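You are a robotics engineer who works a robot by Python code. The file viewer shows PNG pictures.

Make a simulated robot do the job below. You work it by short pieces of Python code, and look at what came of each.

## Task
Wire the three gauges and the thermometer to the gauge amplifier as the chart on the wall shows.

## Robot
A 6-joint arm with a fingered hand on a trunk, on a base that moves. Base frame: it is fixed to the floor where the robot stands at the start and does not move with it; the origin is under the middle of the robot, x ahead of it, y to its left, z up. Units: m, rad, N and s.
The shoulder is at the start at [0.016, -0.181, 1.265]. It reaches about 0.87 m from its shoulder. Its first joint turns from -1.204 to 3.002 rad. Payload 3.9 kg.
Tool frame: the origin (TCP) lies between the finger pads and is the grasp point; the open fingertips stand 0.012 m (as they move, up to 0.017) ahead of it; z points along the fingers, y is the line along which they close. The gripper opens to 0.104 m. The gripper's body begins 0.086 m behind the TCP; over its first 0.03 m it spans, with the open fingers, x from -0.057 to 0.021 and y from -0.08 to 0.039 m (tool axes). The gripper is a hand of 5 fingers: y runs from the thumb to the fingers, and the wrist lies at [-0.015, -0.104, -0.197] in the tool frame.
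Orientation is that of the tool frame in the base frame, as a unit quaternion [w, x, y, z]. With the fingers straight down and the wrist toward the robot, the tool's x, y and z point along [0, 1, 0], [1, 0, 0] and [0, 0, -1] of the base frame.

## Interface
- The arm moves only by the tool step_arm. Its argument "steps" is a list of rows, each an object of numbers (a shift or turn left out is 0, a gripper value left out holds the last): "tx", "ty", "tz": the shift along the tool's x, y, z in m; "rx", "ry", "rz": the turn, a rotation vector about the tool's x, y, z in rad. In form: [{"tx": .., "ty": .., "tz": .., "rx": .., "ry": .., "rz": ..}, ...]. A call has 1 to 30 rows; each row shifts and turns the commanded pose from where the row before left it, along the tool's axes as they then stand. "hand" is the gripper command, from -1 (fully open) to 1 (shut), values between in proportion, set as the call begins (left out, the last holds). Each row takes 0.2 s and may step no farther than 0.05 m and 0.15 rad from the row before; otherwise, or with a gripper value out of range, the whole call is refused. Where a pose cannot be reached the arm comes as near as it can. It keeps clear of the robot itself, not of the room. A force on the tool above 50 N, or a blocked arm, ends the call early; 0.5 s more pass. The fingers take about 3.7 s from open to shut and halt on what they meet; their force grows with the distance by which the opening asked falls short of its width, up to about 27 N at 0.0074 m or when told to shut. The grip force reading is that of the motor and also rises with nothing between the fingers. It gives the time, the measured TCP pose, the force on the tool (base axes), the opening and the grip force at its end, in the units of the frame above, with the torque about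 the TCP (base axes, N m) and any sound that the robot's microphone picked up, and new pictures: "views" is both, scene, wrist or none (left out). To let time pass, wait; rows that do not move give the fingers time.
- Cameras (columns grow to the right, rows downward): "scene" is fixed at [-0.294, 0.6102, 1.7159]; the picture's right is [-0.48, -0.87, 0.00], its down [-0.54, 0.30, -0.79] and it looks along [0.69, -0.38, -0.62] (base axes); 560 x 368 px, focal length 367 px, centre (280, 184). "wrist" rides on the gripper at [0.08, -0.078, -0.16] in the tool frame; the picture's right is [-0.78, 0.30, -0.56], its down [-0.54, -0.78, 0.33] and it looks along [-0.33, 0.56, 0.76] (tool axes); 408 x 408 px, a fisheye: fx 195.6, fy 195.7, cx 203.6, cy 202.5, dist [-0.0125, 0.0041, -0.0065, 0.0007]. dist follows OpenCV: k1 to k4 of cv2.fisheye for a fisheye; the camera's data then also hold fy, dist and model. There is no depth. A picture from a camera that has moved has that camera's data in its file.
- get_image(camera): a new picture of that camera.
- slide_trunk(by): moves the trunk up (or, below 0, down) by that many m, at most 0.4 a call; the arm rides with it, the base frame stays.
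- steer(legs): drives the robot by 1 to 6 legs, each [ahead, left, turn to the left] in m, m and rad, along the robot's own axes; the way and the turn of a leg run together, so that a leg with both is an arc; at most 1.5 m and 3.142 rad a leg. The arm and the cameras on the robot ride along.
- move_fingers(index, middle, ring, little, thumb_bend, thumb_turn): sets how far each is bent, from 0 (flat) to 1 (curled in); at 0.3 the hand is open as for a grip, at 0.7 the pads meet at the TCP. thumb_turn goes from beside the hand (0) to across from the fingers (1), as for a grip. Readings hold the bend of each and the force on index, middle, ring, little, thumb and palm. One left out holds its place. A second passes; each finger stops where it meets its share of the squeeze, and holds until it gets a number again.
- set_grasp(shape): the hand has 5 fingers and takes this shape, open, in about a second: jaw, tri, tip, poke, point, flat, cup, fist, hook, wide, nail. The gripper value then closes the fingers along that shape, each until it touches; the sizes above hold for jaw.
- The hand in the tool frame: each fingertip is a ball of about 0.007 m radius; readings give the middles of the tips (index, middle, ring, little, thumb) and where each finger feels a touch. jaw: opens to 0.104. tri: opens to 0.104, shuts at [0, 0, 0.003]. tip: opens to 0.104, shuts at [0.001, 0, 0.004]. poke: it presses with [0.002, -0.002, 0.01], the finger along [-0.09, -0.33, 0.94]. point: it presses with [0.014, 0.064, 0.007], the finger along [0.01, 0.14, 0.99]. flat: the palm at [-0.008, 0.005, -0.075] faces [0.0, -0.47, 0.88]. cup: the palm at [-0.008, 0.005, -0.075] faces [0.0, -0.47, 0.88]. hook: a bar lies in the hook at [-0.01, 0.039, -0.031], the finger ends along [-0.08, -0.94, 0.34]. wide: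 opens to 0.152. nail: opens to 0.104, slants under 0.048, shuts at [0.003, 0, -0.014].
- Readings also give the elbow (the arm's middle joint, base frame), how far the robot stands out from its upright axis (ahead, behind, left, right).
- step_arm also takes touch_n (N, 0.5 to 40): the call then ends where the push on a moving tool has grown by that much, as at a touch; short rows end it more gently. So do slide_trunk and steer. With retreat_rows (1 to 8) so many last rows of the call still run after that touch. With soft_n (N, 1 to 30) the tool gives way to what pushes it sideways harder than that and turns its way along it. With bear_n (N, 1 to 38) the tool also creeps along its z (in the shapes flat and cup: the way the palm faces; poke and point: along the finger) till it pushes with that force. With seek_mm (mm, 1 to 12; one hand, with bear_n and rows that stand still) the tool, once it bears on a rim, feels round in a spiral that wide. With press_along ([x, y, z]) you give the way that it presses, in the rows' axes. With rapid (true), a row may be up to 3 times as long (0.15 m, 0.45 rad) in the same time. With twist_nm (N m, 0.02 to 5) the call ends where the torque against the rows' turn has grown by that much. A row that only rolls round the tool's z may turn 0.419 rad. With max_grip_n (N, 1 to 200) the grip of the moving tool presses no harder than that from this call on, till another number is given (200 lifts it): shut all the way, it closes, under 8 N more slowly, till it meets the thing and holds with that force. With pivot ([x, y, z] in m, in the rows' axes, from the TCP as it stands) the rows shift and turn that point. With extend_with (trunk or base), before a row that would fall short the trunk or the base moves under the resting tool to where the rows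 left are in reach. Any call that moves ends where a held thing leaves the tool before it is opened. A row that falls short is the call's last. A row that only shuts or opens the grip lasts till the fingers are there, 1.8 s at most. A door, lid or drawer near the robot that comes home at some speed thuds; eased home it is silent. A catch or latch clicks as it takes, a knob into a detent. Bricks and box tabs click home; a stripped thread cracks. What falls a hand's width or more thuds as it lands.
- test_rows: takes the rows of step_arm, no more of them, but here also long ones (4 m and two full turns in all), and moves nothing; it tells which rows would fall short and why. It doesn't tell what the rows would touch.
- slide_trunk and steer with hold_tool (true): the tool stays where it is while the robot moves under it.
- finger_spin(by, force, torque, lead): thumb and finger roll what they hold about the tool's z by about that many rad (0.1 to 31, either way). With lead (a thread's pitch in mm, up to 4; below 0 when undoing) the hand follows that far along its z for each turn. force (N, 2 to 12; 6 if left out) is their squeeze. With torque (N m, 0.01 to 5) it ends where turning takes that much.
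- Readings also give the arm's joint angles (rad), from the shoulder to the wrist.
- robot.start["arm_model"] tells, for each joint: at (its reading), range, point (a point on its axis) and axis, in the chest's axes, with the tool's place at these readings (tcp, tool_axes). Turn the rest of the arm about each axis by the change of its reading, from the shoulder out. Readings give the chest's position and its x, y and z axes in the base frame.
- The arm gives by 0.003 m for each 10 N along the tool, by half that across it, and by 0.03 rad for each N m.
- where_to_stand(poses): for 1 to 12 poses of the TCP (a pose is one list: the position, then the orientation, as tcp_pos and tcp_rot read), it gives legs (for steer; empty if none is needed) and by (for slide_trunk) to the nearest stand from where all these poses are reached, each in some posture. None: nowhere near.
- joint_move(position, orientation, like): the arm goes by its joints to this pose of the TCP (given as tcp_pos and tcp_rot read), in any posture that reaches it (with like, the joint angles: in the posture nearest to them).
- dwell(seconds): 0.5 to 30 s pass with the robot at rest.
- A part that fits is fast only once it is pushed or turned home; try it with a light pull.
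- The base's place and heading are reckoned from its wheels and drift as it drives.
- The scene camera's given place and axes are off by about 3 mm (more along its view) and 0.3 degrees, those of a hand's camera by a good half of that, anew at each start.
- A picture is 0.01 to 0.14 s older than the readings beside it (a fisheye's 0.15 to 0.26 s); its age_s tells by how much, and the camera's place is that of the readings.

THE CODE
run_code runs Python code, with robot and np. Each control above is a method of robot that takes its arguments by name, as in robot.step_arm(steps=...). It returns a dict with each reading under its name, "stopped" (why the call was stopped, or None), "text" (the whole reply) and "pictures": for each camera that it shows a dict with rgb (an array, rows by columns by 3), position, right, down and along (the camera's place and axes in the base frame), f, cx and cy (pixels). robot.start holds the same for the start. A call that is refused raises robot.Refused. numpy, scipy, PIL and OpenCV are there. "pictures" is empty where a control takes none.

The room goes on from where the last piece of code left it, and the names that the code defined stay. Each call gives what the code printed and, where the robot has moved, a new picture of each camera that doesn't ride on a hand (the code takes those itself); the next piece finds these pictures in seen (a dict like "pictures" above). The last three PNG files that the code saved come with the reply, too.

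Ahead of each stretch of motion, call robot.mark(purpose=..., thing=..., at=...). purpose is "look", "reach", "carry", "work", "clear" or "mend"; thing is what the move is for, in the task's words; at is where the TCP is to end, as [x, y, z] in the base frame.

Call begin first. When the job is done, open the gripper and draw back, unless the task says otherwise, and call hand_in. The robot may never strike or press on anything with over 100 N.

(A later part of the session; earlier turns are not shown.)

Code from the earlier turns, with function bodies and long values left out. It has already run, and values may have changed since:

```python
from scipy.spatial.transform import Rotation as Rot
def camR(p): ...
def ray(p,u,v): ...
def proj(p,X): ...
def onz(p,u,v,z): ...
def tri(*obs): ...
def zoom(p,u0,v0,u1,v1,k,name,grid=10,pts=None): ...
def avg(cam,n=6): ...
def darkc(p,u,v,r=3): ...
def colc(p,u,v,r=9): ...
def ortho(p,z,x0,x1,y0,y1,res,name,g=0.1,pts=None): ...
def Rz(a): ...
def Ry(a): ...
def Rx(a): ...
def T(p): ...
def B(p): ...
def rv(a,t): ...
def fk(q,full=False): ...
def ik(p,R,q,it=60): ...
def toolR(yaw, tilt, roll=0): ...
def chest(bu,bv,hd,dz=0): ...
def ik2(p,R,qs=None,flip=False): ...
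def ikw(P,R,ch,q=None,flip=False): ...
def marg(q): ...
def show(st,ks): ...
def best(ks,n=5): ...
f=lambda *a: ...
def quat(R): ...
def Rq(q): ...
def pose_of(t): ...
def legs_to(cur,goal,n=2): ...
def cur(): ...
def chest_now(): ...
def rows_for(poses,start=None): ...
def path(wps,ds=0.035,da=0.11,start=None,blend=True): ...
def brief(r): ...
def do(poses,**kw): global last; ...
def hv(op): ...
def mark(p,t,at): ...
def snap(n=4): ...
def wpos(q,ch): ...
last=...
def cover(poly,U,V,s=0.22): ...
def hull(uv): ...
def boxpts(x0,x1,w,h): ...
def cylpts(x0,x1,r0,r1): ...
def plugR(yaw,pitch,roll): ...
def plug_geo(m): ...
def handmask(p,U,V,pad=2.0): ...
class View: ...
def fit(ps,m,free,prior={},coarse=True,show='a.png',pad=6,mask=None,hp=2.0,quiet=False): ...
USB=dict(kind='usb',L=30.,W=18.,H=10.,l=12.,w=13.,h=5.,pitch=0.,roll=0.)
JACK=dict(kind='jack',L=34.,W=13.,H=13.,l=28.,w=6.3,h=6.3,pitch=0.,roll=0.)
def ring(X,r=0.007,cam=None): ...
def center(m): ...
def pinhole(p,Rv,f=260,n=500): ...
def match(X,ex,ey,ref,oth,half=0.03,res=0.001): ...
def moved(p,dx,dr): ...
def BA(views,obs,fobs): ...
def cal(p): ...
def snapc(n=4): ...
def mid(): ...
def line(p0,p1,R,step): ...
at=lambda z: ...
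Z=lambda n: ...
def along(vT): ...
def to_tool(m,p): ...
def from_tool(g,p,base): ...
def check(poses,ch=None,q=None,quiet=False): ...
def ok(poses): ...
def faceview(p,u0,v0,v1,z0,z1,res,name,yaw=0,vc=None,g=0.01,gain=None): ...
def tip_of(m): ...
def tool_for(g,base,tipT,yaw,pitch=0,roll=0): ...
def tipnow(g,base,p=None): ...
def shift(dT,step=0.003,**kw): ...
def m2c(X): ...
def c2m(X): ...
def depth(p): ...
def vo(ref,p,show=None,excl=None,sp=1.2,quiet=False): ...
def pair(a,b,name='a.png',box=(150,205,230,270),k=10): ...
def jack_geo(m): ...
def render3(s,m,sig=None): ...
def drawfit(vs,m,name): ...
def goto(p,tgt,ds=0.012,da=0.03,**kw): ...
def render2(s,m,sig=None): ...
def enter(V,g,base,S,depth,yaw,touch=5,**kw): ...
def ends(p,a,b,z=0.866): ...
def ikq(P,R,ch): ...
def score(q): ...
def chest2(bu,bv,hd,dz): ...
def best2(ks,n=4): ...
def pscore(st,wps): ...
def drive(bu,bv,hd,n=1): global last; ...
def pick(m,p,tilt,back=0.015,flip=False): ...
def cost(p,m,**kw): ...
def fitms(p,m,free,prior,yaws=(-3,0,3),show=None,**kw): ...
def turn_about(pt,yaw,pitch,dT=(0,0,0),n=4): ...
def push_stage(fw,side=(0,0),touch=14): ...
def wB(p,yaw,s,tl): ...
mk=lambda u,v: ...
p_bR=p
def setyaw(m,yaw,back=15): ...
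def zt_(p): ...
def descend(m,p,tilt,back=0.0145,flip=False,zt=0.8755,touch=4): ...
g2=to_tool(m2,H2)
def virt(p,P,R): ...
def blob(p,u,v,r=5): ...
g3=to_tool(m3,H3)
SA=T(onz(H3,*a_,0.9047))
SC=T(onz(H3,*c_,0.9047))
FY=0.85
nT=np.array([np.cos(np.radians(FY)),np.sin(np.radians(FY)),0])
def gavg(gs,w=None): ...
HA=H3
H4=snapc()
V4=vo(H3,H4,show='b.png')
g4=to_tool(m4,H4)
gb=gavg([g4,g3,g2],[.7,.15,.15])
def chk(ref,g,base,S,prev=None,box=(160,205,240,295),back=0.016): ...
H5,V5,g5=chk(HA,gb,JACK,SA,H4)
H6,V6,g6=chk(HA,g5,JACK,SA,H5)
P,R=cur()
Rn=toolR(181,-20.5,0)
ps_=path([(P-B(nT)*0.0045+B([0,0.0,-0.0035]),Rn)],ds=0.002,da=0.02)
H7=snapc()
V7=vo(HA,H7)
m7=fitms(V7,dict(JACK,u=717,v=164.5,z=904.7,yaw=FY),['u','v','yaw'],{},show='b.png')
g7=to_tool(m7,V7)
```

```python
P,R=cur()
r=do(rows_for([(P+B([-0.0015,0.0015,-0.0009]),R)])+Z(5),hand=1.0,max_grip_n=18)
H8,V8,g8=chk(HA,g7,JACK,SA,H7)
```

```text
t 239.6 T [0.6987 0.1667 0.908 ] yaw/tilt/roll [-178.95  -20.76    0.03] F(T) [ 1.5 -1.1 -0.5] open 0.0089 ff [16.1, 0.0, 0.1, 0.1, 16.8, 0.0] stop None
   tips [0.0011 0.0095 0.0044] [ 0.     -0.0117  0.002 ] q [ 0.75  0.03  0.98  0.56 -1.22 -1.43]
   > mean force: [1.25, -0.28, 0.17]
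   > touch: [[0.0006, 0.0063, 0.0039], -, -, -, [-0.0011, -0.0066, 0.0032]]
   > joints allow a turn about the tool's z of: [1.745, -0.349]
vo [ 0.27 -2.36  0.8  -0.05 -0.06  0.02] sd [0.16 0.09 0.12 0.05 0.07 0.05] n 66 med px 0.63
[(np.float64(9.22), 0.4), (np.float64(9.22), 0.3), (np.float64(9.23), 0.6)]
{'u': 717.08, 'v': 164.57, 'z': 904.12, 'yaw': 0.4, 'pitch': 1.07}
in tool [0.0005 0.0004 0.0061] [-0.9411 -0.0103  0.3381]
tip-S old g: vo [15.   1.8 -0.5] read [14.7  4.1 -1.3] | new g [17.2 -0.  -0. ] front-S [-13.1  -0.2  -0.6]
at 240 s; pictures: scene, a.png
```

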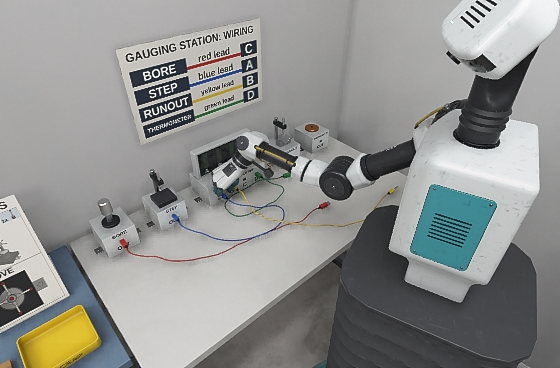

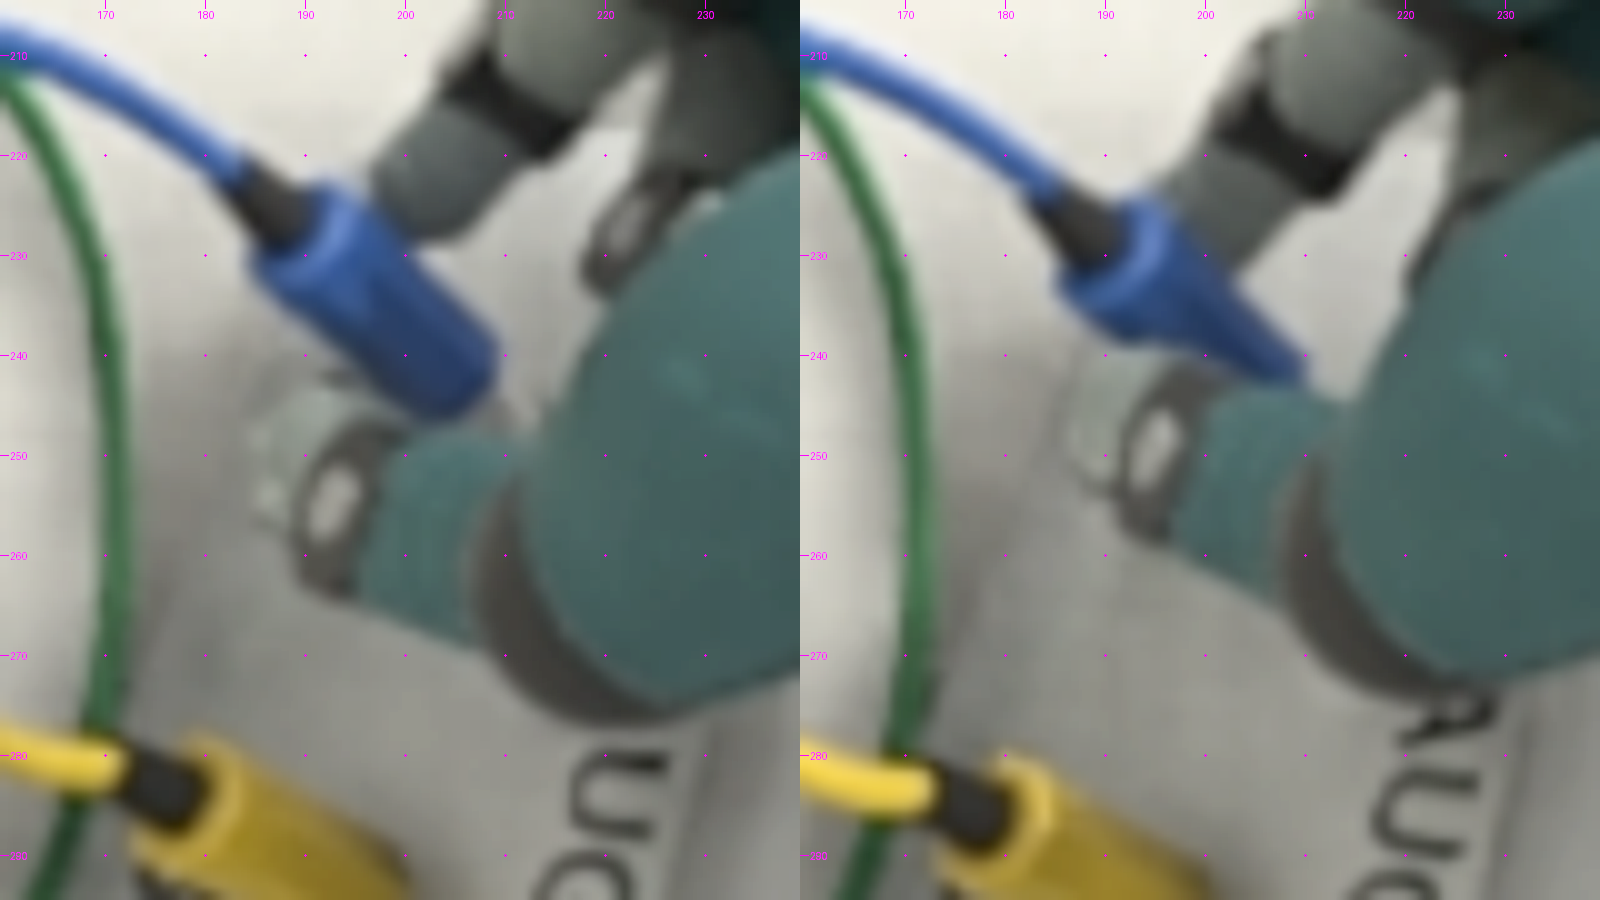

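```python
P,R=cur()
P1=P+B(nT)*0.005+B([0,0.0,-0.001]); P2=P1+B(nT)*0.016+B([0,0.0003,-0.0006])
print(ok([(P2,R)]))
r=do(rows_for(line(P,P1,R,0.0013)+line(P1,P2,R,0.0013))+Z(2),max_grip_n=22,touch_n=14)
H9,V9,g9=chk(HA,g8,JACK,SA,H8)
```

```text
err 0.0000 min [ 0.88  0.04  0.73  0.6  -1.14 -1.51] max [ 0.88  0.04  0.73  0.6  -1.14 -1.51] end [ 0.88  0.04  0.73  0.6  -1.14 -1.51] step 0.00
every row is in reach
True
t 242.0 T [0.6995 0.1662 0.9083] yaw/tilt/roll [-178.89  -19.97   -0.17] F(T) [-5.8 -0.8  2.8] open 0.0088 ff [20.7, 0.0, 0.0, 0.0, 21.4, 0.0] stop stopped in row 9: the force on the tool changed by as much as was asked; the commanded pose now lies on the row's line, as far along as the tool got
   tips [0.0011 0.0095 0.0044] [ 0.0017 -0.0123  0.0025] q [ 0.78  0.03  0.92  0.57 -1.22 -1.44]
   > touch: [[0.0013, 0.0061, 0.0036], -, -, -, [0.0013, -0.0072, 0.0029]]
   > joints allow a turn about the tool's z of: [2.618, -0.349]
   > stopped in row 9: the force on the tool changed by as much as was asked; the commanded pose now lies on the row's line, as far along as the tool got
vo [ 0.5  -1.36  0.45 -0.11 -0.09  0.15] sd [0.16 0.1  0.12 0.05 0.07 0.05] n 64 med px 0.62
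[(np.float64(8.58), 0.3), (np.float64(8.58), 0.3), (np.float64(8.58), 0.3)]
{'u': 717.89, 'v': 165.66, 'z': 902.91, 'yaw': 0.26, 'pitch': 1.16}
in tool [0.0011 0.0007 0.006 ] [-0.9459 -0.0199  0.3238]
tip-S old g: vo [18.6  1.1 -1.7] read [18.1  2.4 -2.2] | new g [18.   1.  -1.2] front-S [-12.3   0.8  -1.8]
at 242 s; pictures: scene, a.png
```

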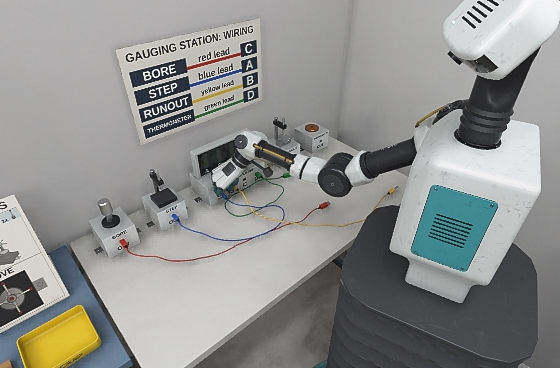

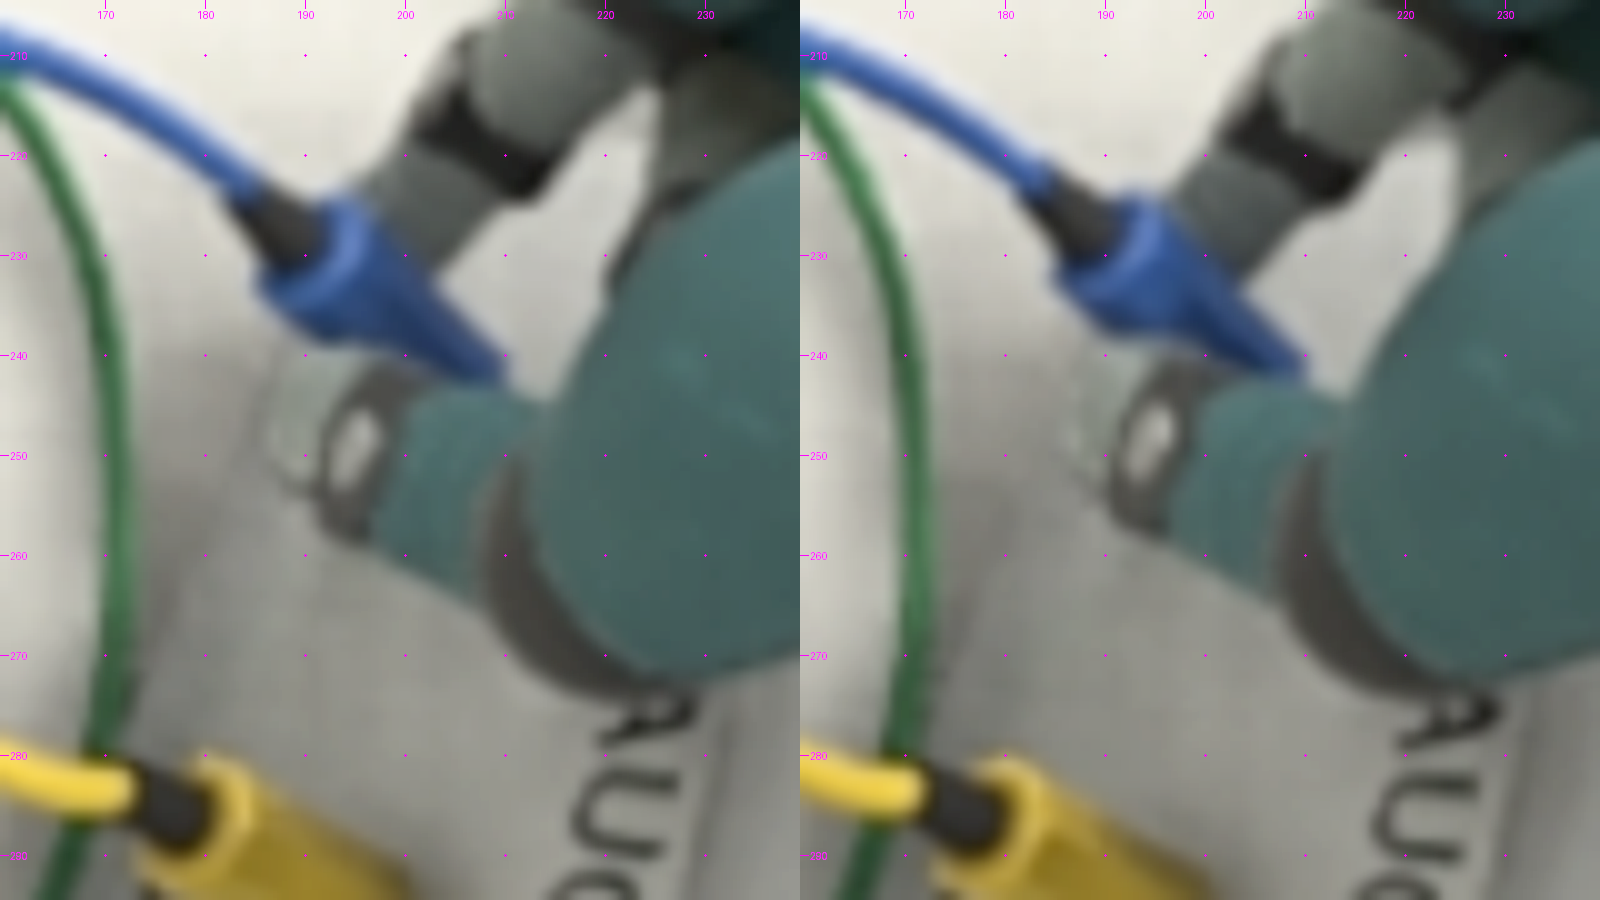

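```python
print(np.round(T(last['wrist_torque']),3))
F=push_stage(0.001,(-0.0004,0.002),touch=12)
H10,V10,g10=chk(HA,g9,JACK,SA,H9)
```

```text
[-0.02   0.004  0.01 ]
t 243.2 T [0.7025 0.1675 0.9095] yaw/tilt/roll [-178.94  -20.41    0.11] F(T) [-5.4  0.5  0.8] open 0.008 ff [21.1, 0.0, 0.1, 0.0, 21.2, 0.0] stop None
   tips [0.0011 0.0095 0.0044] [ 0.0017 -0.0123  0.0025] q [ 0.78  0.03  0.93  0.56 -1.22 -1.44]
   > mean force: [-5.81, -1.25, 0.37]
   > touch: [[0.0015, 0.0069, 0.0039], -, -, -, [0.0017, -0.0069, 0.0031]]
   > joints allow a turn about the tool's z of: [2.618, -0.349]
   F [-5.9  0.   0.4] tq [-0.02  0.    0.01]
vo [-1.36 -2.   -0.87 -0.12  0.15 -0.01] sd [0.16 0.09 0.12 0.05 0.07 0.05] n 67 med px 0.63
[(np.float64(8.52), 0.0), (np.float64(8.52), 0.1), (np.float64(8.53), 0.1)]
{'u': 718.31, 'v': 165.4, 'z': 903.53, 'yaw': 0.0, 'pitch': 1.97}
in tool [0.0008 0.0006 0.0063] [-0.9493 -0.018   0.3138]
tip-S old g: vo [18.   0.6 -0.5] read [19.4  2.6  0.5] | new g [18.4  0.6 -0.1] front-S [-11.9   0.6  -1.2]
at 243 s; pictures: scene, a.png
```

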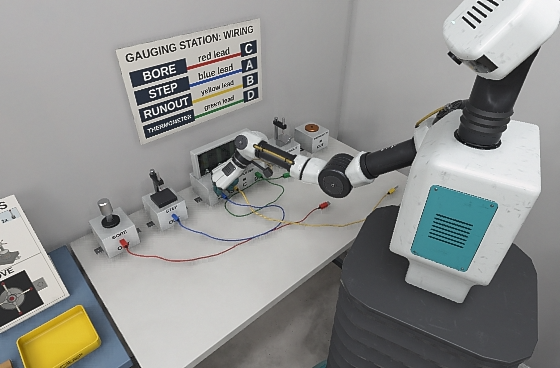

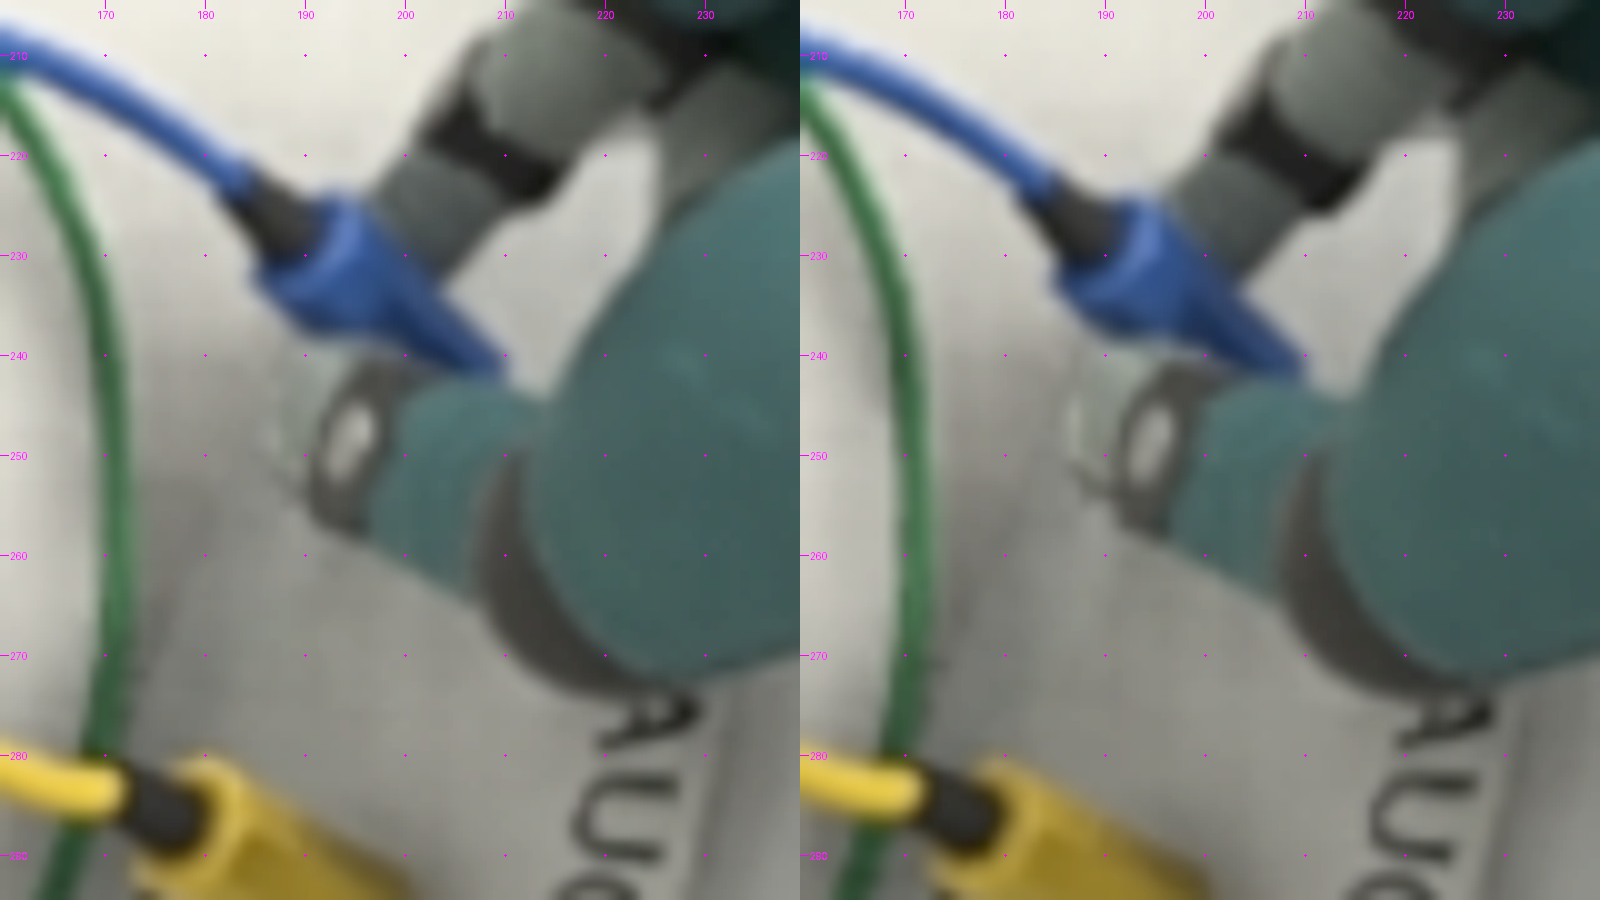

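```python
P,R=cur()
sideB=B([-nT[1],nT[0],0])
R1=Rot.from_rotvec(sideB*np.radians(1.0)).as_matrix()@R   # nose down 1 deg
P1=P+B(nT)*0.003+B([0,0.0,0.0011]); P2=P1+B(nT)*0.006+B([0,0.0,0.0002])
r=do(rows_for(path([(P1,R1)],ds=0.0013)+line(P1,P2,R1,0.0013))+Z(3),touch_n=10)
print(np.round(T(r.get('mean force',r['force'])),1),np.round(T(r['wrist_torque']),3))
H11,V11,g11=chk(HA,g9,JACK,SA,H10)
```

```text
t 245.6 T [0.708  0.1648 0.9081] yaw/tilt/roll [-178.85  -19.24    0.1 ] F(T) [-8.1 -0.5 -0.7] open 0.0081 ff [21.6, 0.0, 0.0, 0.1, 21.9, 0.1] stop None
   tips [0.0011 0.0095 0.0044] [ 0.0017 -0.0123  0.0025] q [ 0.84  0.04  0.83  0.58 -1.2  -1.46]
   > mean force: [-8.81, -1.8, 0.43]
   > touch: [[0.0012, 0.0062, 0.0041], -, -, -, [0.0014, -0.0069, 0.0031]]
   > joints allow a turn about the tool's z of: [2.618, -0.175]
[-9.   0.1  0.4] [ 0.025 -0.026  0.01 ]
vo [-0.18 -1.13  1.7  -0.15 -0.09  0.13] sd [0.18 0.09 0.12 0.05 0.07 0.05] n 64 med px 0.92
[(np.float64(7.95), -0.0), (np.float64(7.95), -0.0), (np.float64(7.95), 0.0)]
{'u': 725.08, 'v': 165.36, 'z': 903.9, 'yaw': -0.02, 'pitch': 0.98}
in tool [0.0012 0.0005 0.0061] [-0.9487 -0.0223  0.3153]
tip-S old g: vo [25.2  0.9 -0.6] read [25.4  1.9 -2.4] | new g [25.2  0.5 -0.3] front-S [-5.1  0.5 -0.8]
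at 246 s; pictures: scene, a.png
```

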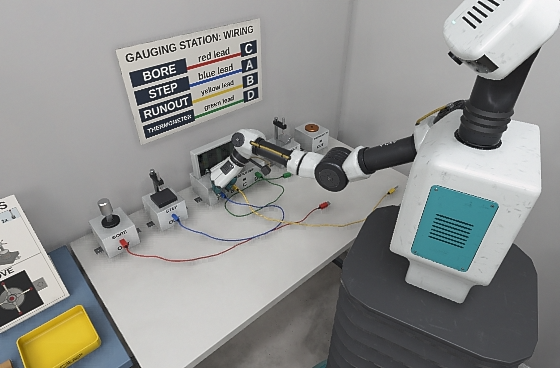

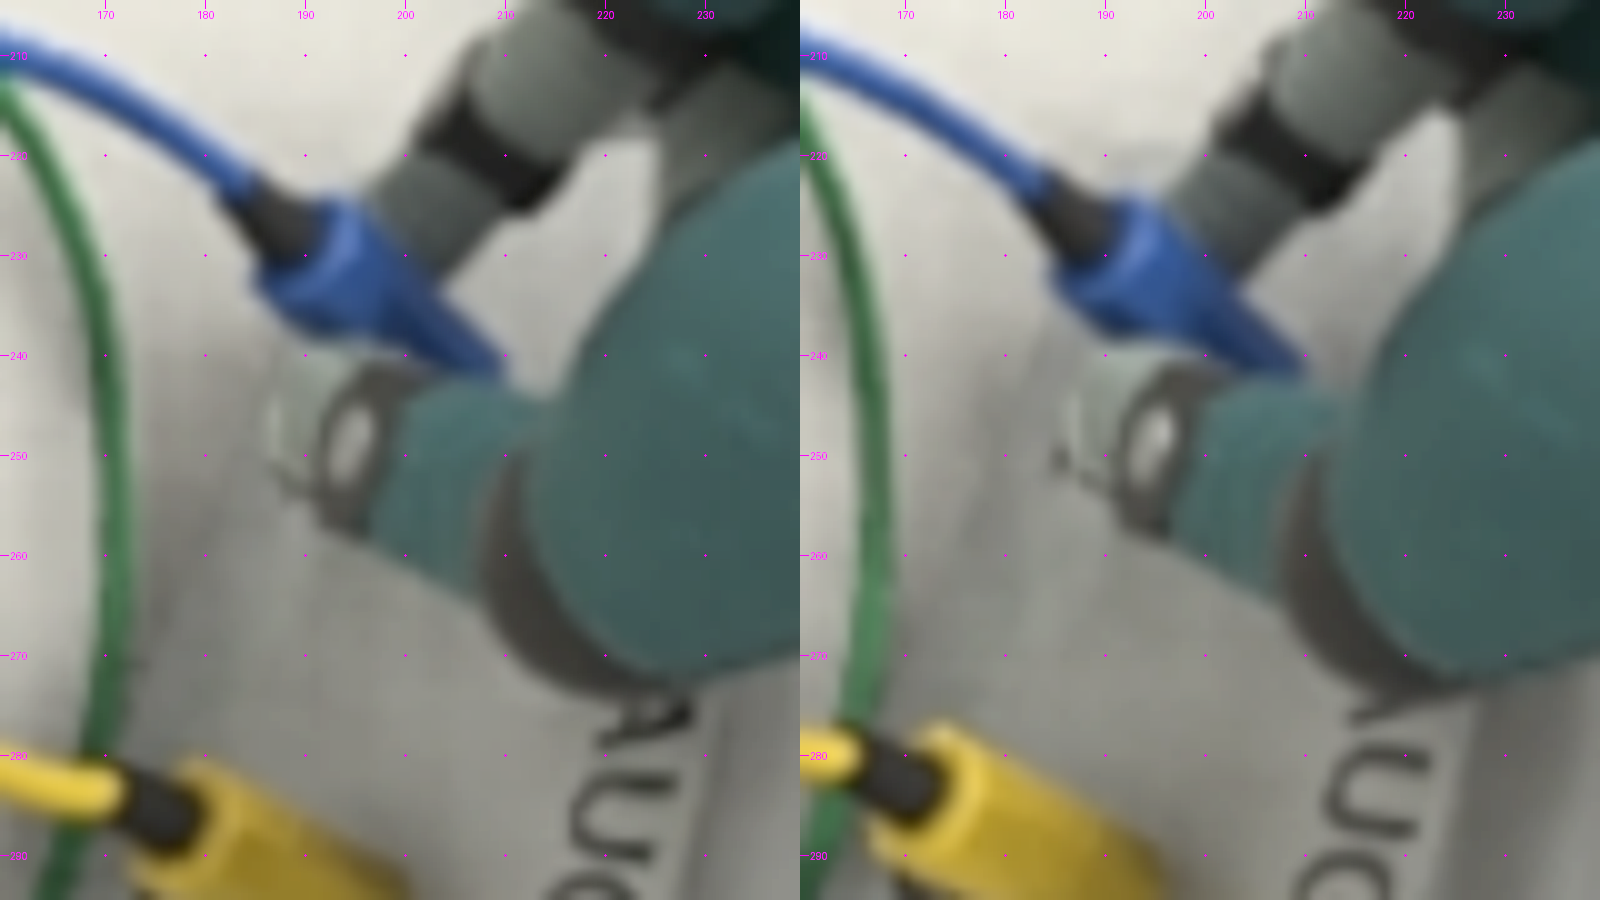

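```python
F=push_stage(0.009,(0,0.0007),touch=8)
H12,V12,g12=chk(HA,g9,JACK,SA,H11)
```

```text
t 247.8 T [0.7131 0.1673 0.9094] yaw/tilt/roll [-178.72  -19.11    0.22] F(T) [-15.7  -1.8   0.8] open 0.0081 ff [21.6, 0.0, 0.0, 0.1, 22.7, 0.0] stop None
   tips [0.0011 0.0095 0.0044] [ 0.0017 -0.0123  0.0025] q [ 0.88  0.04  0.73  0.59 -1.17 -1.48]
   > mean force: [-14.53, -4.46, 0.15]
   > touch: [[0.0015, 0.0057, 0.0038], -, -, -, [0.0008, -0.0074, 0.0029]]
   > joints allow a turn about the tool's z of: [2.443, -0.175]
   > heard: snap
   F [-15.2  -1.2   0.2] tq [-0.    0.04 -0.02]
vo [-0.59 -2.2   1.01 -0.13 -0.07  0.1 ] sd [0.18 0.09 0.12 0.05 0.07 0.05] n 63 med px 0.72
[(np.float64(8.21), 1.3), (np.float64(8.21), 1.1), (np.float64(8.21), 1.0)]
{'u': 730.2, 'v': 166.21, 'z': 904.4, 'yaw': 1.26, 'pitch': 0.85}
in tool [0.0017 0.0007 0.006 ] [-0.9497 -0.0016  0.3131]
tip-S old g: vo [30.9  1.2 -0.3] read [31.5  3.4 -1.3] | new g [30.3  2.1  0.1] front-S [-0.   1.4 -0.3]
at 248 s; pictures: scene, a.png
```

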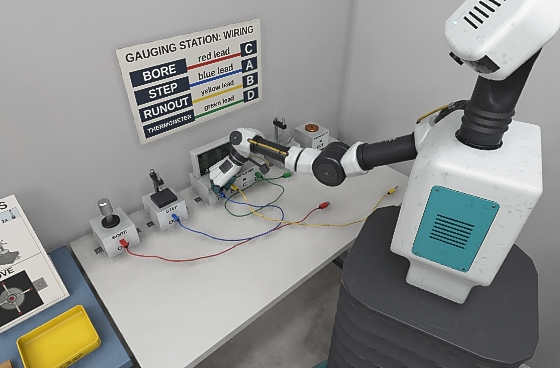

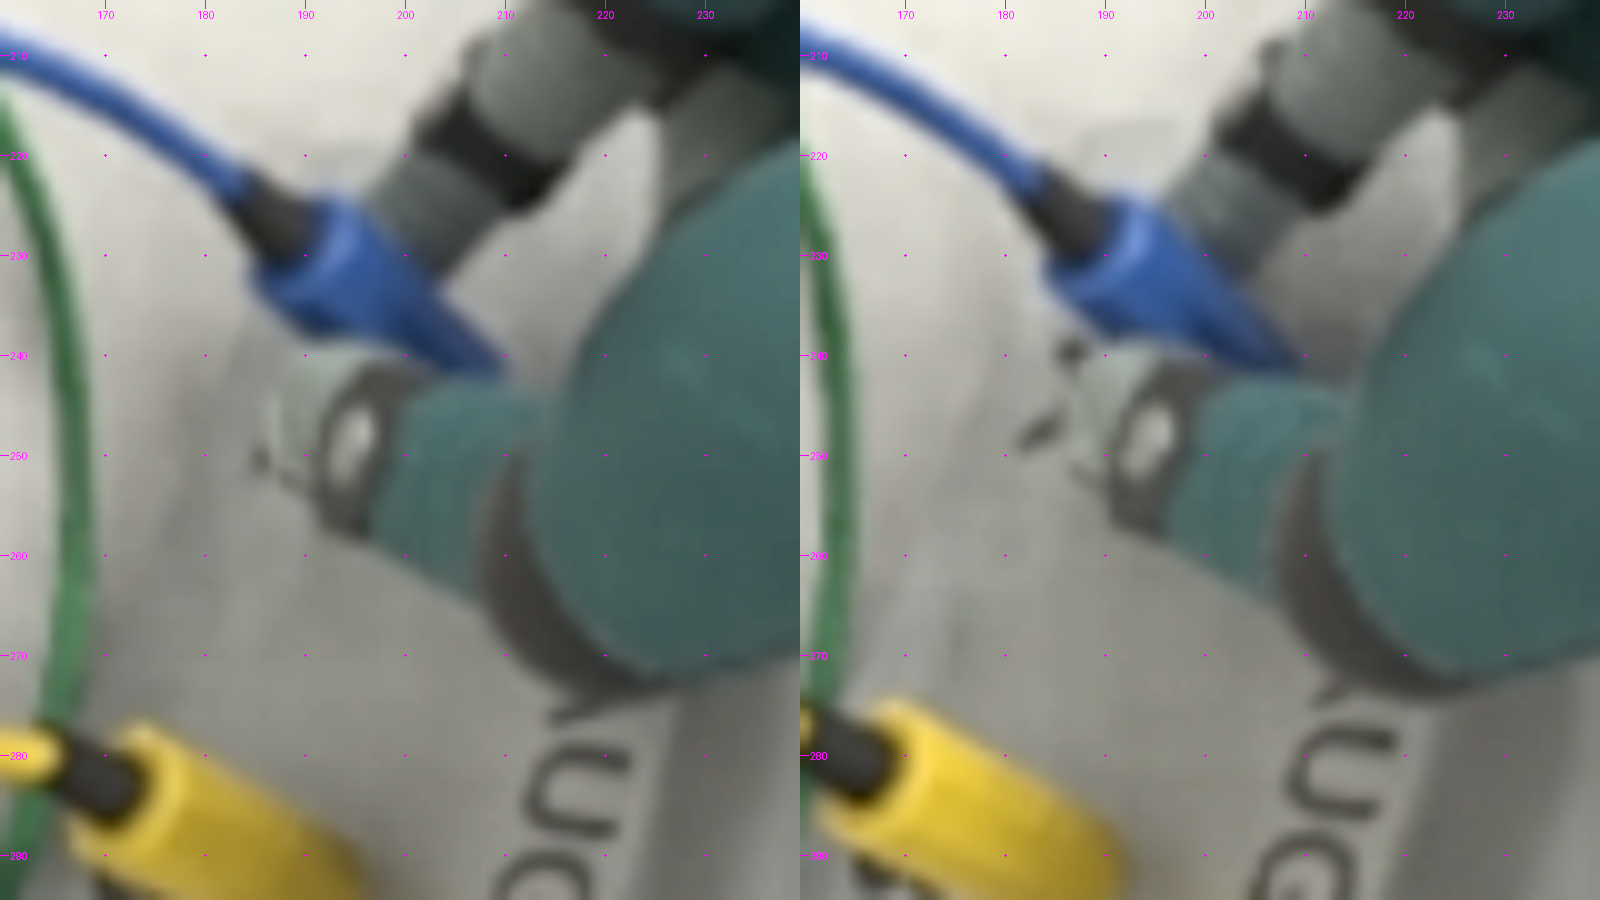

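```python
P,R=cur()
R1=Rot.from_rotvec(sideB*np.radians(-0.5)).as_matrix()@R
r=do(rows_for(path([(P-B(nT)*0.0105+B([0,-0.0005,-0.0018]),R1)],ds=0.003))+Z(3))
print(np.round(T(r.get('mean force',r['force'])),1))
H13,V13,g13=chk(HA,g9,JACK,SA,H12)
```

```text
t 249.8 T [0.7113 0.1662 0.9083] yaw/tilt/roll [-179.06  -20.16    0.17] F(T) [ 1.5  1.1 -0.1] open 0.0076 ff [21.1, 0.0, 0.0, 0.0, 21.3, 0.1] stop None
   tips [0.0011 0.0095 0.0044] [-0.001  -0.0127  0.002 ] q [ 0.82  0.04  0.85  0.57 -1.19 -1.46]
   > mean force: [0.49, 0.19, 0.33]
   > touch: [[0.0005, 0.0052, 0.0035], -, -, -, [-0.0015, -0.0072, 0.0034]]
   > joints allow a turn about the tool's z of: [2.618, -0.175]
[0.5 0.1 0.3]
vo [-0.96 -1.89  1.01 -0.07 -0.08  0.08] sd [0.18 0.09 0.13 0.05 0.08 0.05] n 61 med px 0.66
[(np.float64(8.84), 1.1), (np.float64(8.84), 1.3), (np.float64(8.84), 1.4)]
{'u': 730.73, 'v': 165.85, 'z': 904.03, 'yaw': 1.08, 'pitch': 1.66}
in tool [-0.0009  0.0011  0.0069] [-0.9478  0.0016  0.3188]
tip-S old g: vo [28.6  0.2  0. ] read [29.6  2.1 -1.1] | new g [30.8  1.6  0.2] front-S [ 0.5  1.  -0.7]
at 250 s; pictures: scene, a.png
```

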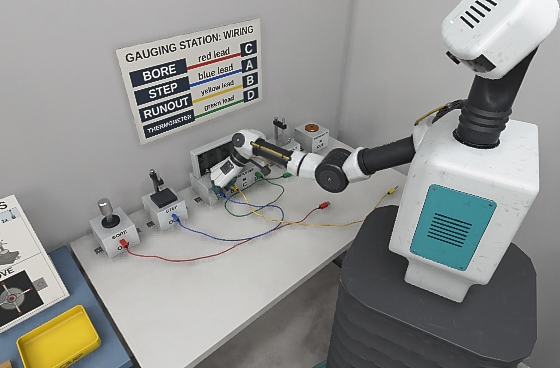

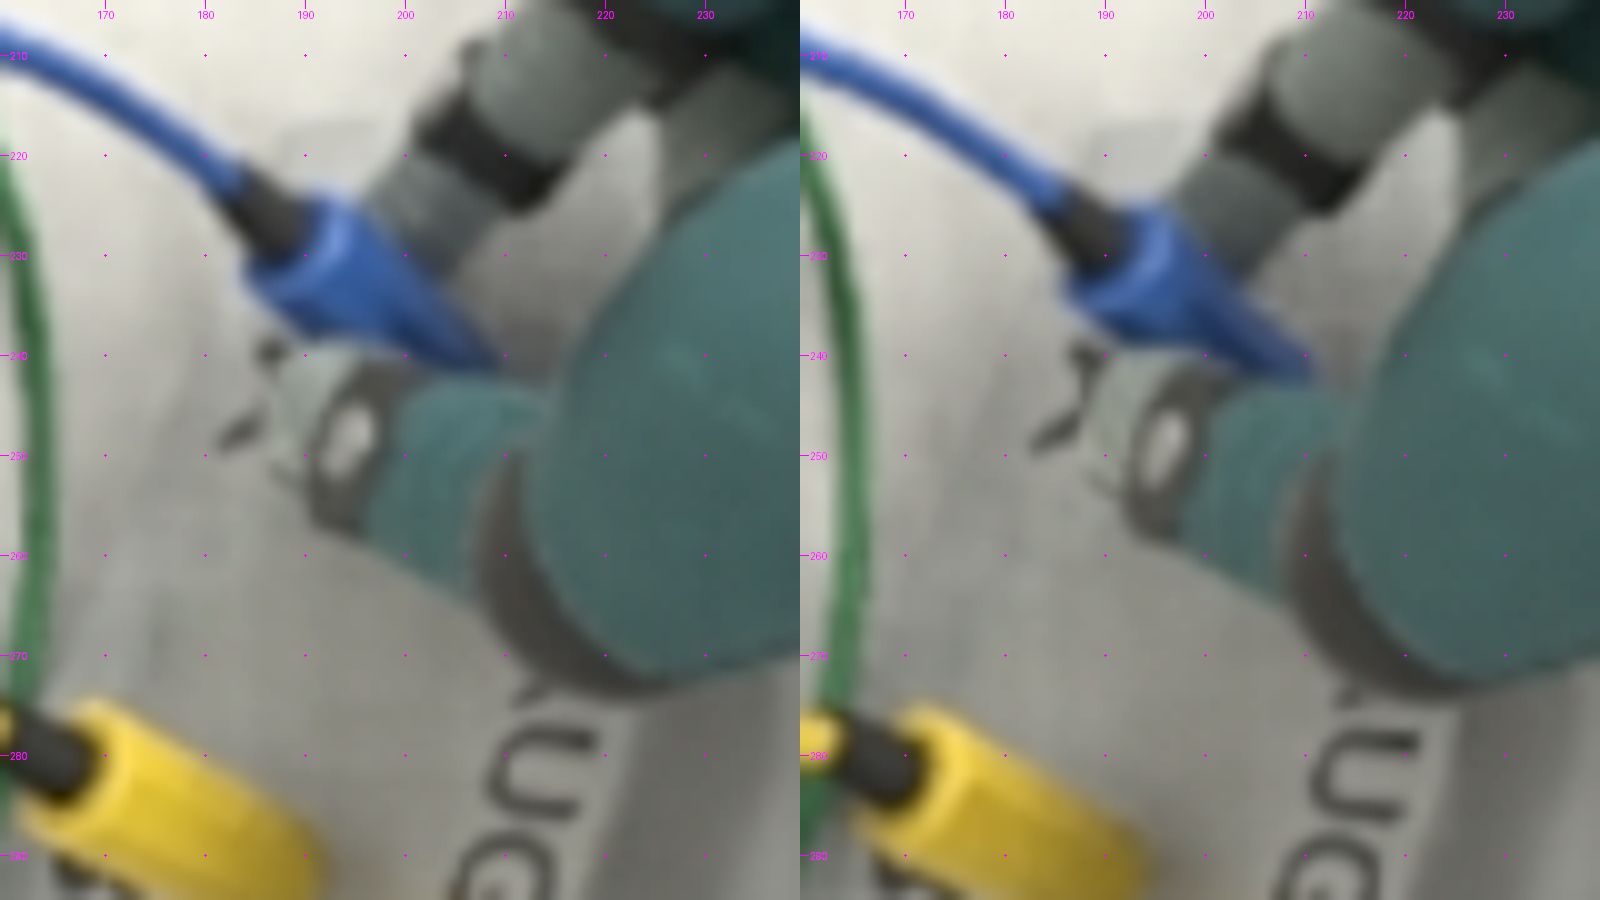

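```python
P,R=cur()
r=do(rows_for([(P-B(nT)*0.0012,R)])+Z(2)); print(np.round(T(r.get('mean force',r['force'])),1))
mark('clear','blue lead',P+B([-0.02,0,0.028]))
r=do(Z(4),hand=hv(0.029))
P,R=cur()
r=do(rows_for(path([(P+B([-0.004,0,0.015]),R),(P+B([-0.022,-0.002,0.032]),R)],ds=0.009)),touch_n=None) if False else do(rows_for(path([(P+B([-0.004,0,0.015]),R),(P+B([-0.022,-0.002,0.032]),R)],ds=0.009)))
H14=snapc(); V14=vo(HA,H14)
m14=fit([V14],dict(JACK,u=730,v=165,z=904.7,yaw=FY),['u','v','yaw'],coarse=False,show=None); print(SA)
zoom(H14,130,190,270,400,5,'b.png',grid=0)
c0=T(onz(p_bR,64,138,0.8653)); print(c0)
mr=fit([p_bR],dict(USB,u=c0[0]*1000,v=c0[1]*1000,z=864.8,yaw=-94),['u','v','yaw']); print(T(center(mr)))
sc=avg('scene'); zoom(sc,200,150,410,270,6,'c.png',grid=0,pts=proj(sc,center(mr))[None])
```

```text
t 250.4 T [0.7107 0.1658 0.9082] yaw/tilt/roll [-179.08  -20.17    0.05] F(T) [ 5.  -0.1  0.3] open 0.0076 ff [20.9, 0.1, 0.1, 0.0, 20.9, 0.0] stop None
   tips [0.0011 0.0095 0.0044] [-0.001  -0.0127  0.002 ] q [ 0.81  0.04  0.87  0.57 -1.19 -1.45]
   > mean force: [3.66, 0.55, 0.07]
   > touch: [[0.0007, 0.0062, 0.004], -, -, -, [-0.0005, -0.0072, 0.0029]]
   > joints allow a turn about the tool's z of: [2.618, -0.175]
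[ 3.7 -0.3  0.1]
t 252.0 T [0.7089 0.1664 0.9083] yaw/tilt/roll [-178.96  -20.28    0.09] F(T) [0.  0.2 0.7] open 0.0313 ff [0.0, 0.0, 0.0, 0.0, 0.0, 0.0] stop None
   tips [0.0003 0.0218 0.0041] [ 0.     -0.0214  0.0034] q [ 0.81  0.04  0.87  0.57 -1.2  -1.45]
   > mean force: [1.09, 0.12, -0.1]
   > joints allow a turn about the tool's z of: [2.618, -0.175]
t 253.8 T [0.6875 0.1647 0.9413] yaw/tilt/roll [-178.96  -20.28    0.09] F(T) [ 0.2  0.1 -0.5] open 0.0313 ff [0.1, 0.0, 0.0, 0.0, 0.1, 0.1] stop None
   tips [0.0003 0.0218 0.0041] [ 0.     -0.0214  0.0034] q [ 0.71  0.02  1.14  0.53 -1.34 -1.35]
   > joints allow a turn about the tool's z of: [1.222, -0.698]
vo [ 0.9  -1.38  0.43 -0.13 -0.13 -0.01] sd [0.16 0.11 0.12 0.04 0.08 0.04] n 69 med px 0.43
{'u': '729.44±0.41', 'v': '163.91±0.53', 'yaw': '0.14±1.09'} rms 6.8
[0.7302 0.1648 0.9047]
[ 0.4701 -0.1059  0.8653]
{'u': '469.14±0.12', 'v': '-106.33±0.08', 'yaw': '-95.88±0.32'} rms 5.9
[ 0.4706 -0.0918  0.8648]
at 254 s; pictures: scene, b.png, a.png, c.png
```

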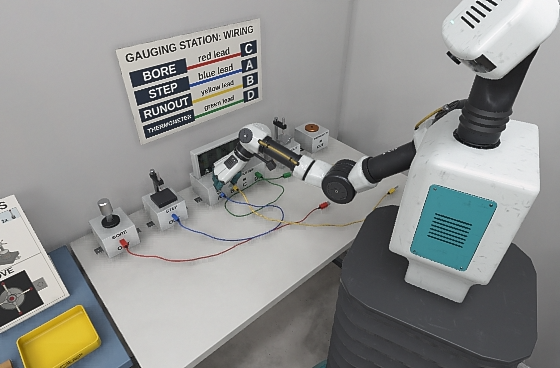

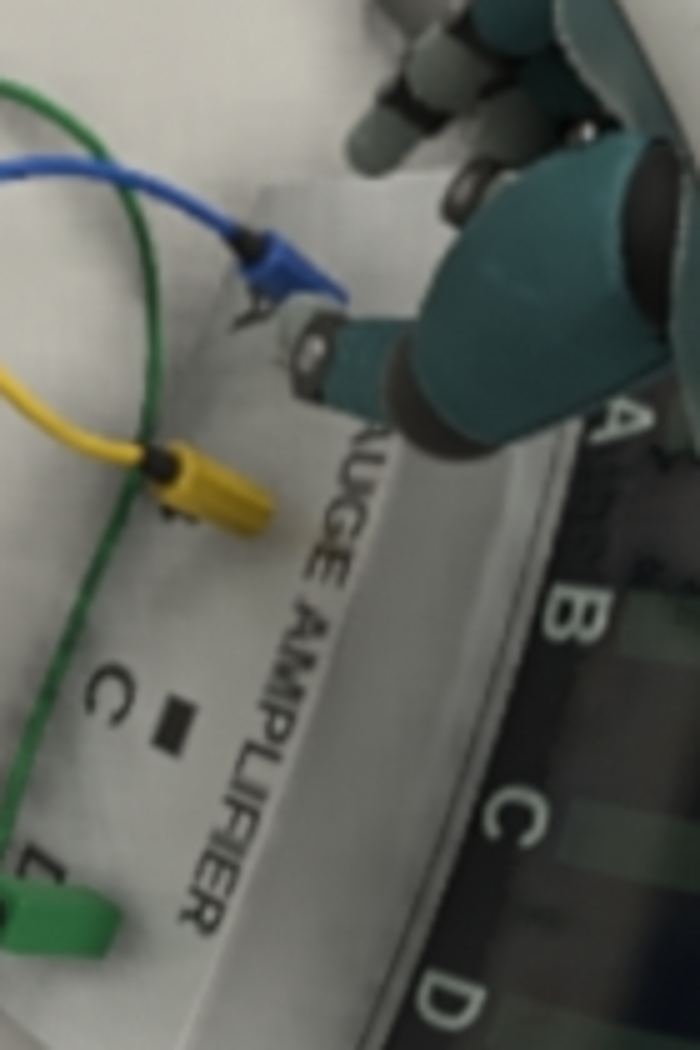

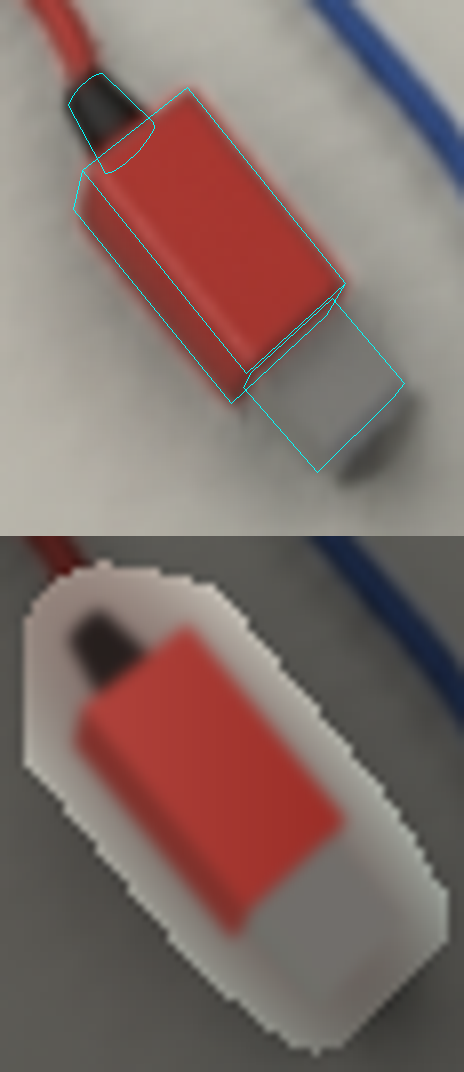

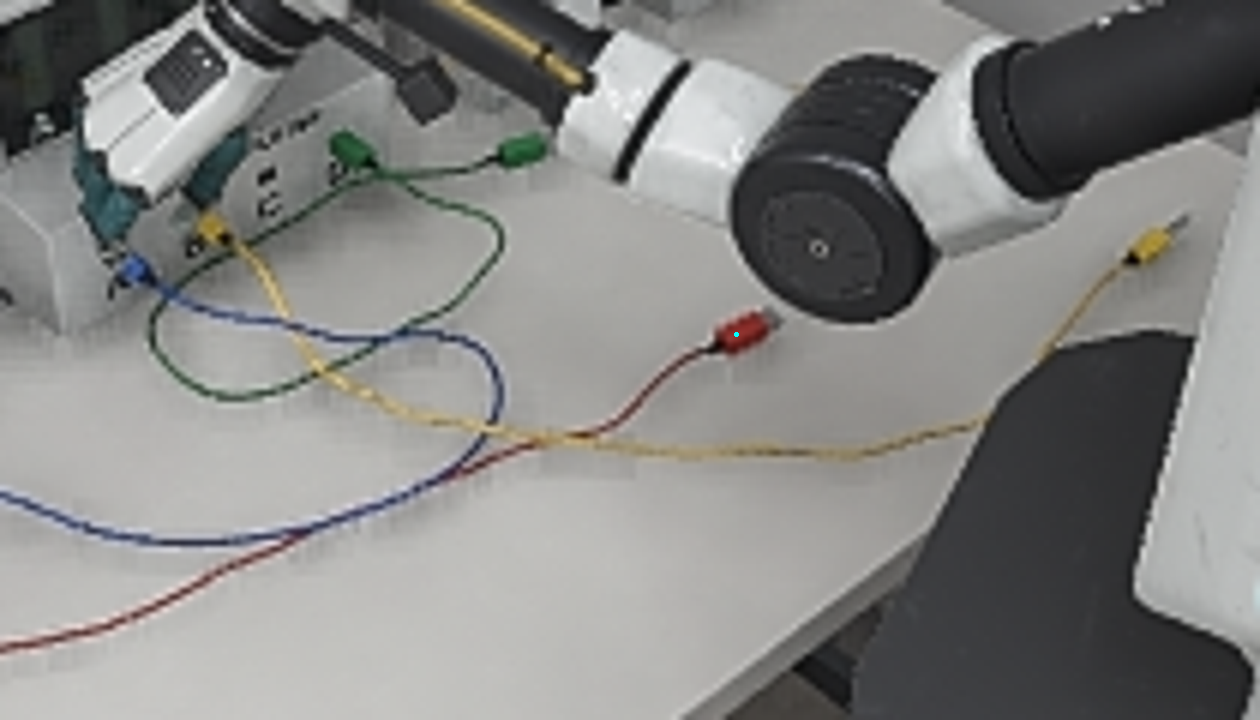

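```python
ROLL=0.0; tl=-19
cr=T(center(mr)); P,R=cur()
wps=[(B([0.63,0.125,0.965]),toolR(166,tl,0)),(B([0.52,-0.03,0.945]),toolR(110,tl,0)),(B([cr[0]+0.002,cr[1]+0.004,0.892]),toolR(mr['yaw']+180,tl,0))]
ps_=path(wps,ds=0.032,da=0.12); print(len(ps_))
fut=[(B([cr[0],cr[1],0.87]),toolR(mr['yaw']+180,tl,0)),(B([0.53,-0.05,0.93]),toolR(120,tl,0)),(B([0.60,0.03,0.94]),toolR(160,tl,0)),(B([0.66,SC[1]+0.018,0.93]),toolR(181,tl,0)),(B([0.725,SC[1],0.91]),toolR(181,tl,0))]
if ok(ps_+fut):
    mark('reach','red lead',center(mr))
    r=do(ps_); p=snapc(); mr1=fit([p],mr,['u','v','yaw']); print(T(center(mr1))); fit([p],mr1,['u','v','yaw','roll','pitch'],coarse=False,show=None); zoom(p,0,0,408,408,3,'b.png',grid=0)
```

```text
17
err 0.0001 min [-0.18  0.    0.86 -0.51 -1.45 -1.57] max [ 0.8   0.26  2.07  0.78 -1.28  0.39] end [ 0.8   0.25  0.86  0.78 -1.28 -1.57] step 0.67
would fall short: row 13, 14, 15, 16, 17, 18, 19 (row 13: the arm would meet the robot's body; short by 0.012 m and 0.07 rad; another posture of the arm reaches the last pose; with extend_with the robot looks for a place from which the rows are in reach)
at 254 s; pictures: scene
```

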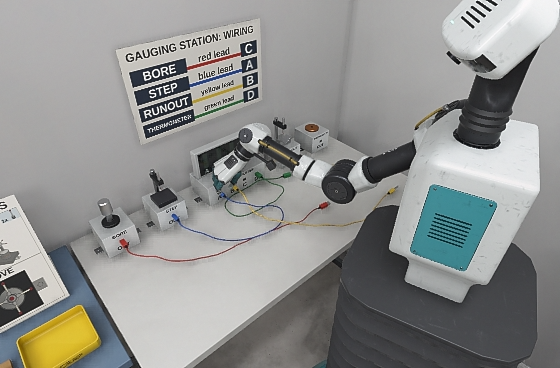

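```python
print([j['range'] for j in robot.start['arm_model']['joints']] if 'joints' in robot.start['arm_model'] else robot.start['arm_model'].keys())
for tl in (-16,-14,-12,-10):
    wps=[(B([0.63,0.11,0.965]),toolR(166,-18,0)),(B([0.54,-0.055,0.94]),toolR(110,tl,0)),(B([cr[0]+0.002,cr[1],0.892]),toolR(mr['yaw']+180,tl,0))]
    ps_=path(wps,ds=0.032,da=0.12); print(tl); ok(ps_+[(B([cr[0],cr[1],0.87]),toolR(mr['yaw']+180,tl,0))])
```

```text
dict_keys(['at', 'range', 'point', 'axis', 'slides', 'tcp', 'tool_axes'])
-16
err 0.0000 min [-0.2   0.04  1.23 -0.44 -1.46 -1.29] max [ 0.67  0.19  2.04  0.53 -1.29  0.42] end [-0.2   0.07  1.96 -0.44 -1.29  0.42] step 0.17
every row is in reach
-14
err 0.0000 min [-0.21  0.04  1.23 -0.4  -1.46 -1.29] max [ 0.67  0.22  2.05  0.53 -1.28  0.44] end [-0.21  0.1   1.97 -0.4  -1.28  0.44] step 0.17
every row is in reach
-12
err 0.0000 min [-0.22  0.04  1.23 -0.35 -1.46 -1.29] max [ 0.67  0.25  2.06  0.53 -1.28  0.46] end [-0.22  0.12  1.99 -0.35 -1.28  0.46] step 0.17
every row is in reach
-10
err 0.0000 min [-0.23  0.04  1.23 -0.31 -1.46 -1.29] max [ 0.67  0.29  2.07  0.53 -1.27  0.49] end [-0.23  0.15  2.   -0.31 -1.27  0.49] step 0.17
every row is in reach
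at 254 s; pictures: scene
```

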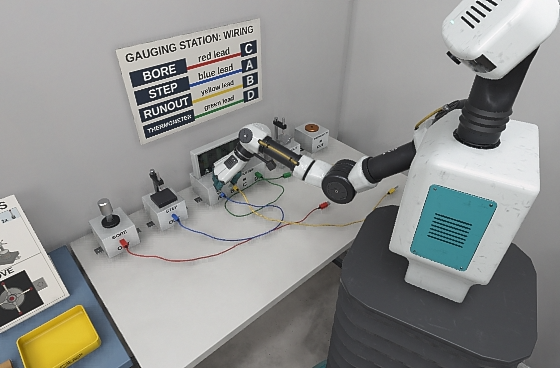

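```python
tl=-15.5
print(robot.start['arm_model']['range'])
wps=[(B([0.63,0.11,0.965]),toolR(166,-18,0)),(B([0.54,-0.055,0.94]),toolR(110,tl,0)),(B([cr[0]+0.002,cr[1],0.892]),toolR(mr['yaw']+180,tl,0))]
ps_=path(wps,ds=0.032,da=0.12)
fut=[(B([cr[0],cr[1],0.87]),toolR(mr['yaw']+180,tl,0)),(B([0.54,-0.07,0.93]),toolR(110,tl,0)),(B([0.61,0.02,0.94]),toolR(155,tl,0)),(B([0.66,SC[1]+0.018,0.93]),toolR(181,tl,0)),(B([0.725,SC[1],0.91]),toolR(185,tl,0))]
if ok(ps_+fut):
    mark('reach','red lead',center(mr))
    r=do(ps_); p=snapc(); mr1=fit([p],mr,['u','v','yaw']); print(T(center(mr1))); fit([p],mr1,['u','v','yaw','roll','pitch'],coarse=False,show=None); zoom(p,0,0,408,408,3,'b.png',grid=0)
```

```text
[[-1.15192, 2.96706], [-0.40143, 2.56563], [0.0, 0.0], [0.03491, 2.51327], [-2.86234, 2.86234], [-2.00713, 2.00713], [-3.00197, 3.00197]]
err 0.0001 min [-0.2   0.04  0.59 -0.43 -1.47 -1.69] max [ 0.95  0.29  2.04  0.8  -1.29  0.42] end [ 0.95  0.25  0.59  0.8  -1.31 -1.69] step 0.79
every row is in reach
t 258.3 T [ 0.472  -0.0923  0.8922] yaw/tilt/roll [ 84.17 -15.53   0.34] F(T) [ 0.2 -0.3 -0.4] open 0.0313 ff [0.1, 0.0, 0.1, 0.1, 0.1, 0.0] stop None
   tips [0.0003 0.0218 0.0041] [ 0.     -0.0214  0.0034] q [-0.17  0.07  2.02 -0.43 -1.37  0.38]
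   > joints allow a turn about the tool's z of: [0.0, -2.094]
{'u': '470.18±0.29', 'v': '-106.47±0.23', 'yaw': '-95.18±0.70'} rms 4.9
[ 0.4715 -0.0919  0.8648]
{'u': '470.14±0.29', 'v': '-108.08±0.48', 'yaw': '-97.69±1.05', 'roll': '-1.86±4.31', 'pitch': '5.89±1.76'} rms 4.6
at 258 s; pictures: scene, a.png, b.png
```

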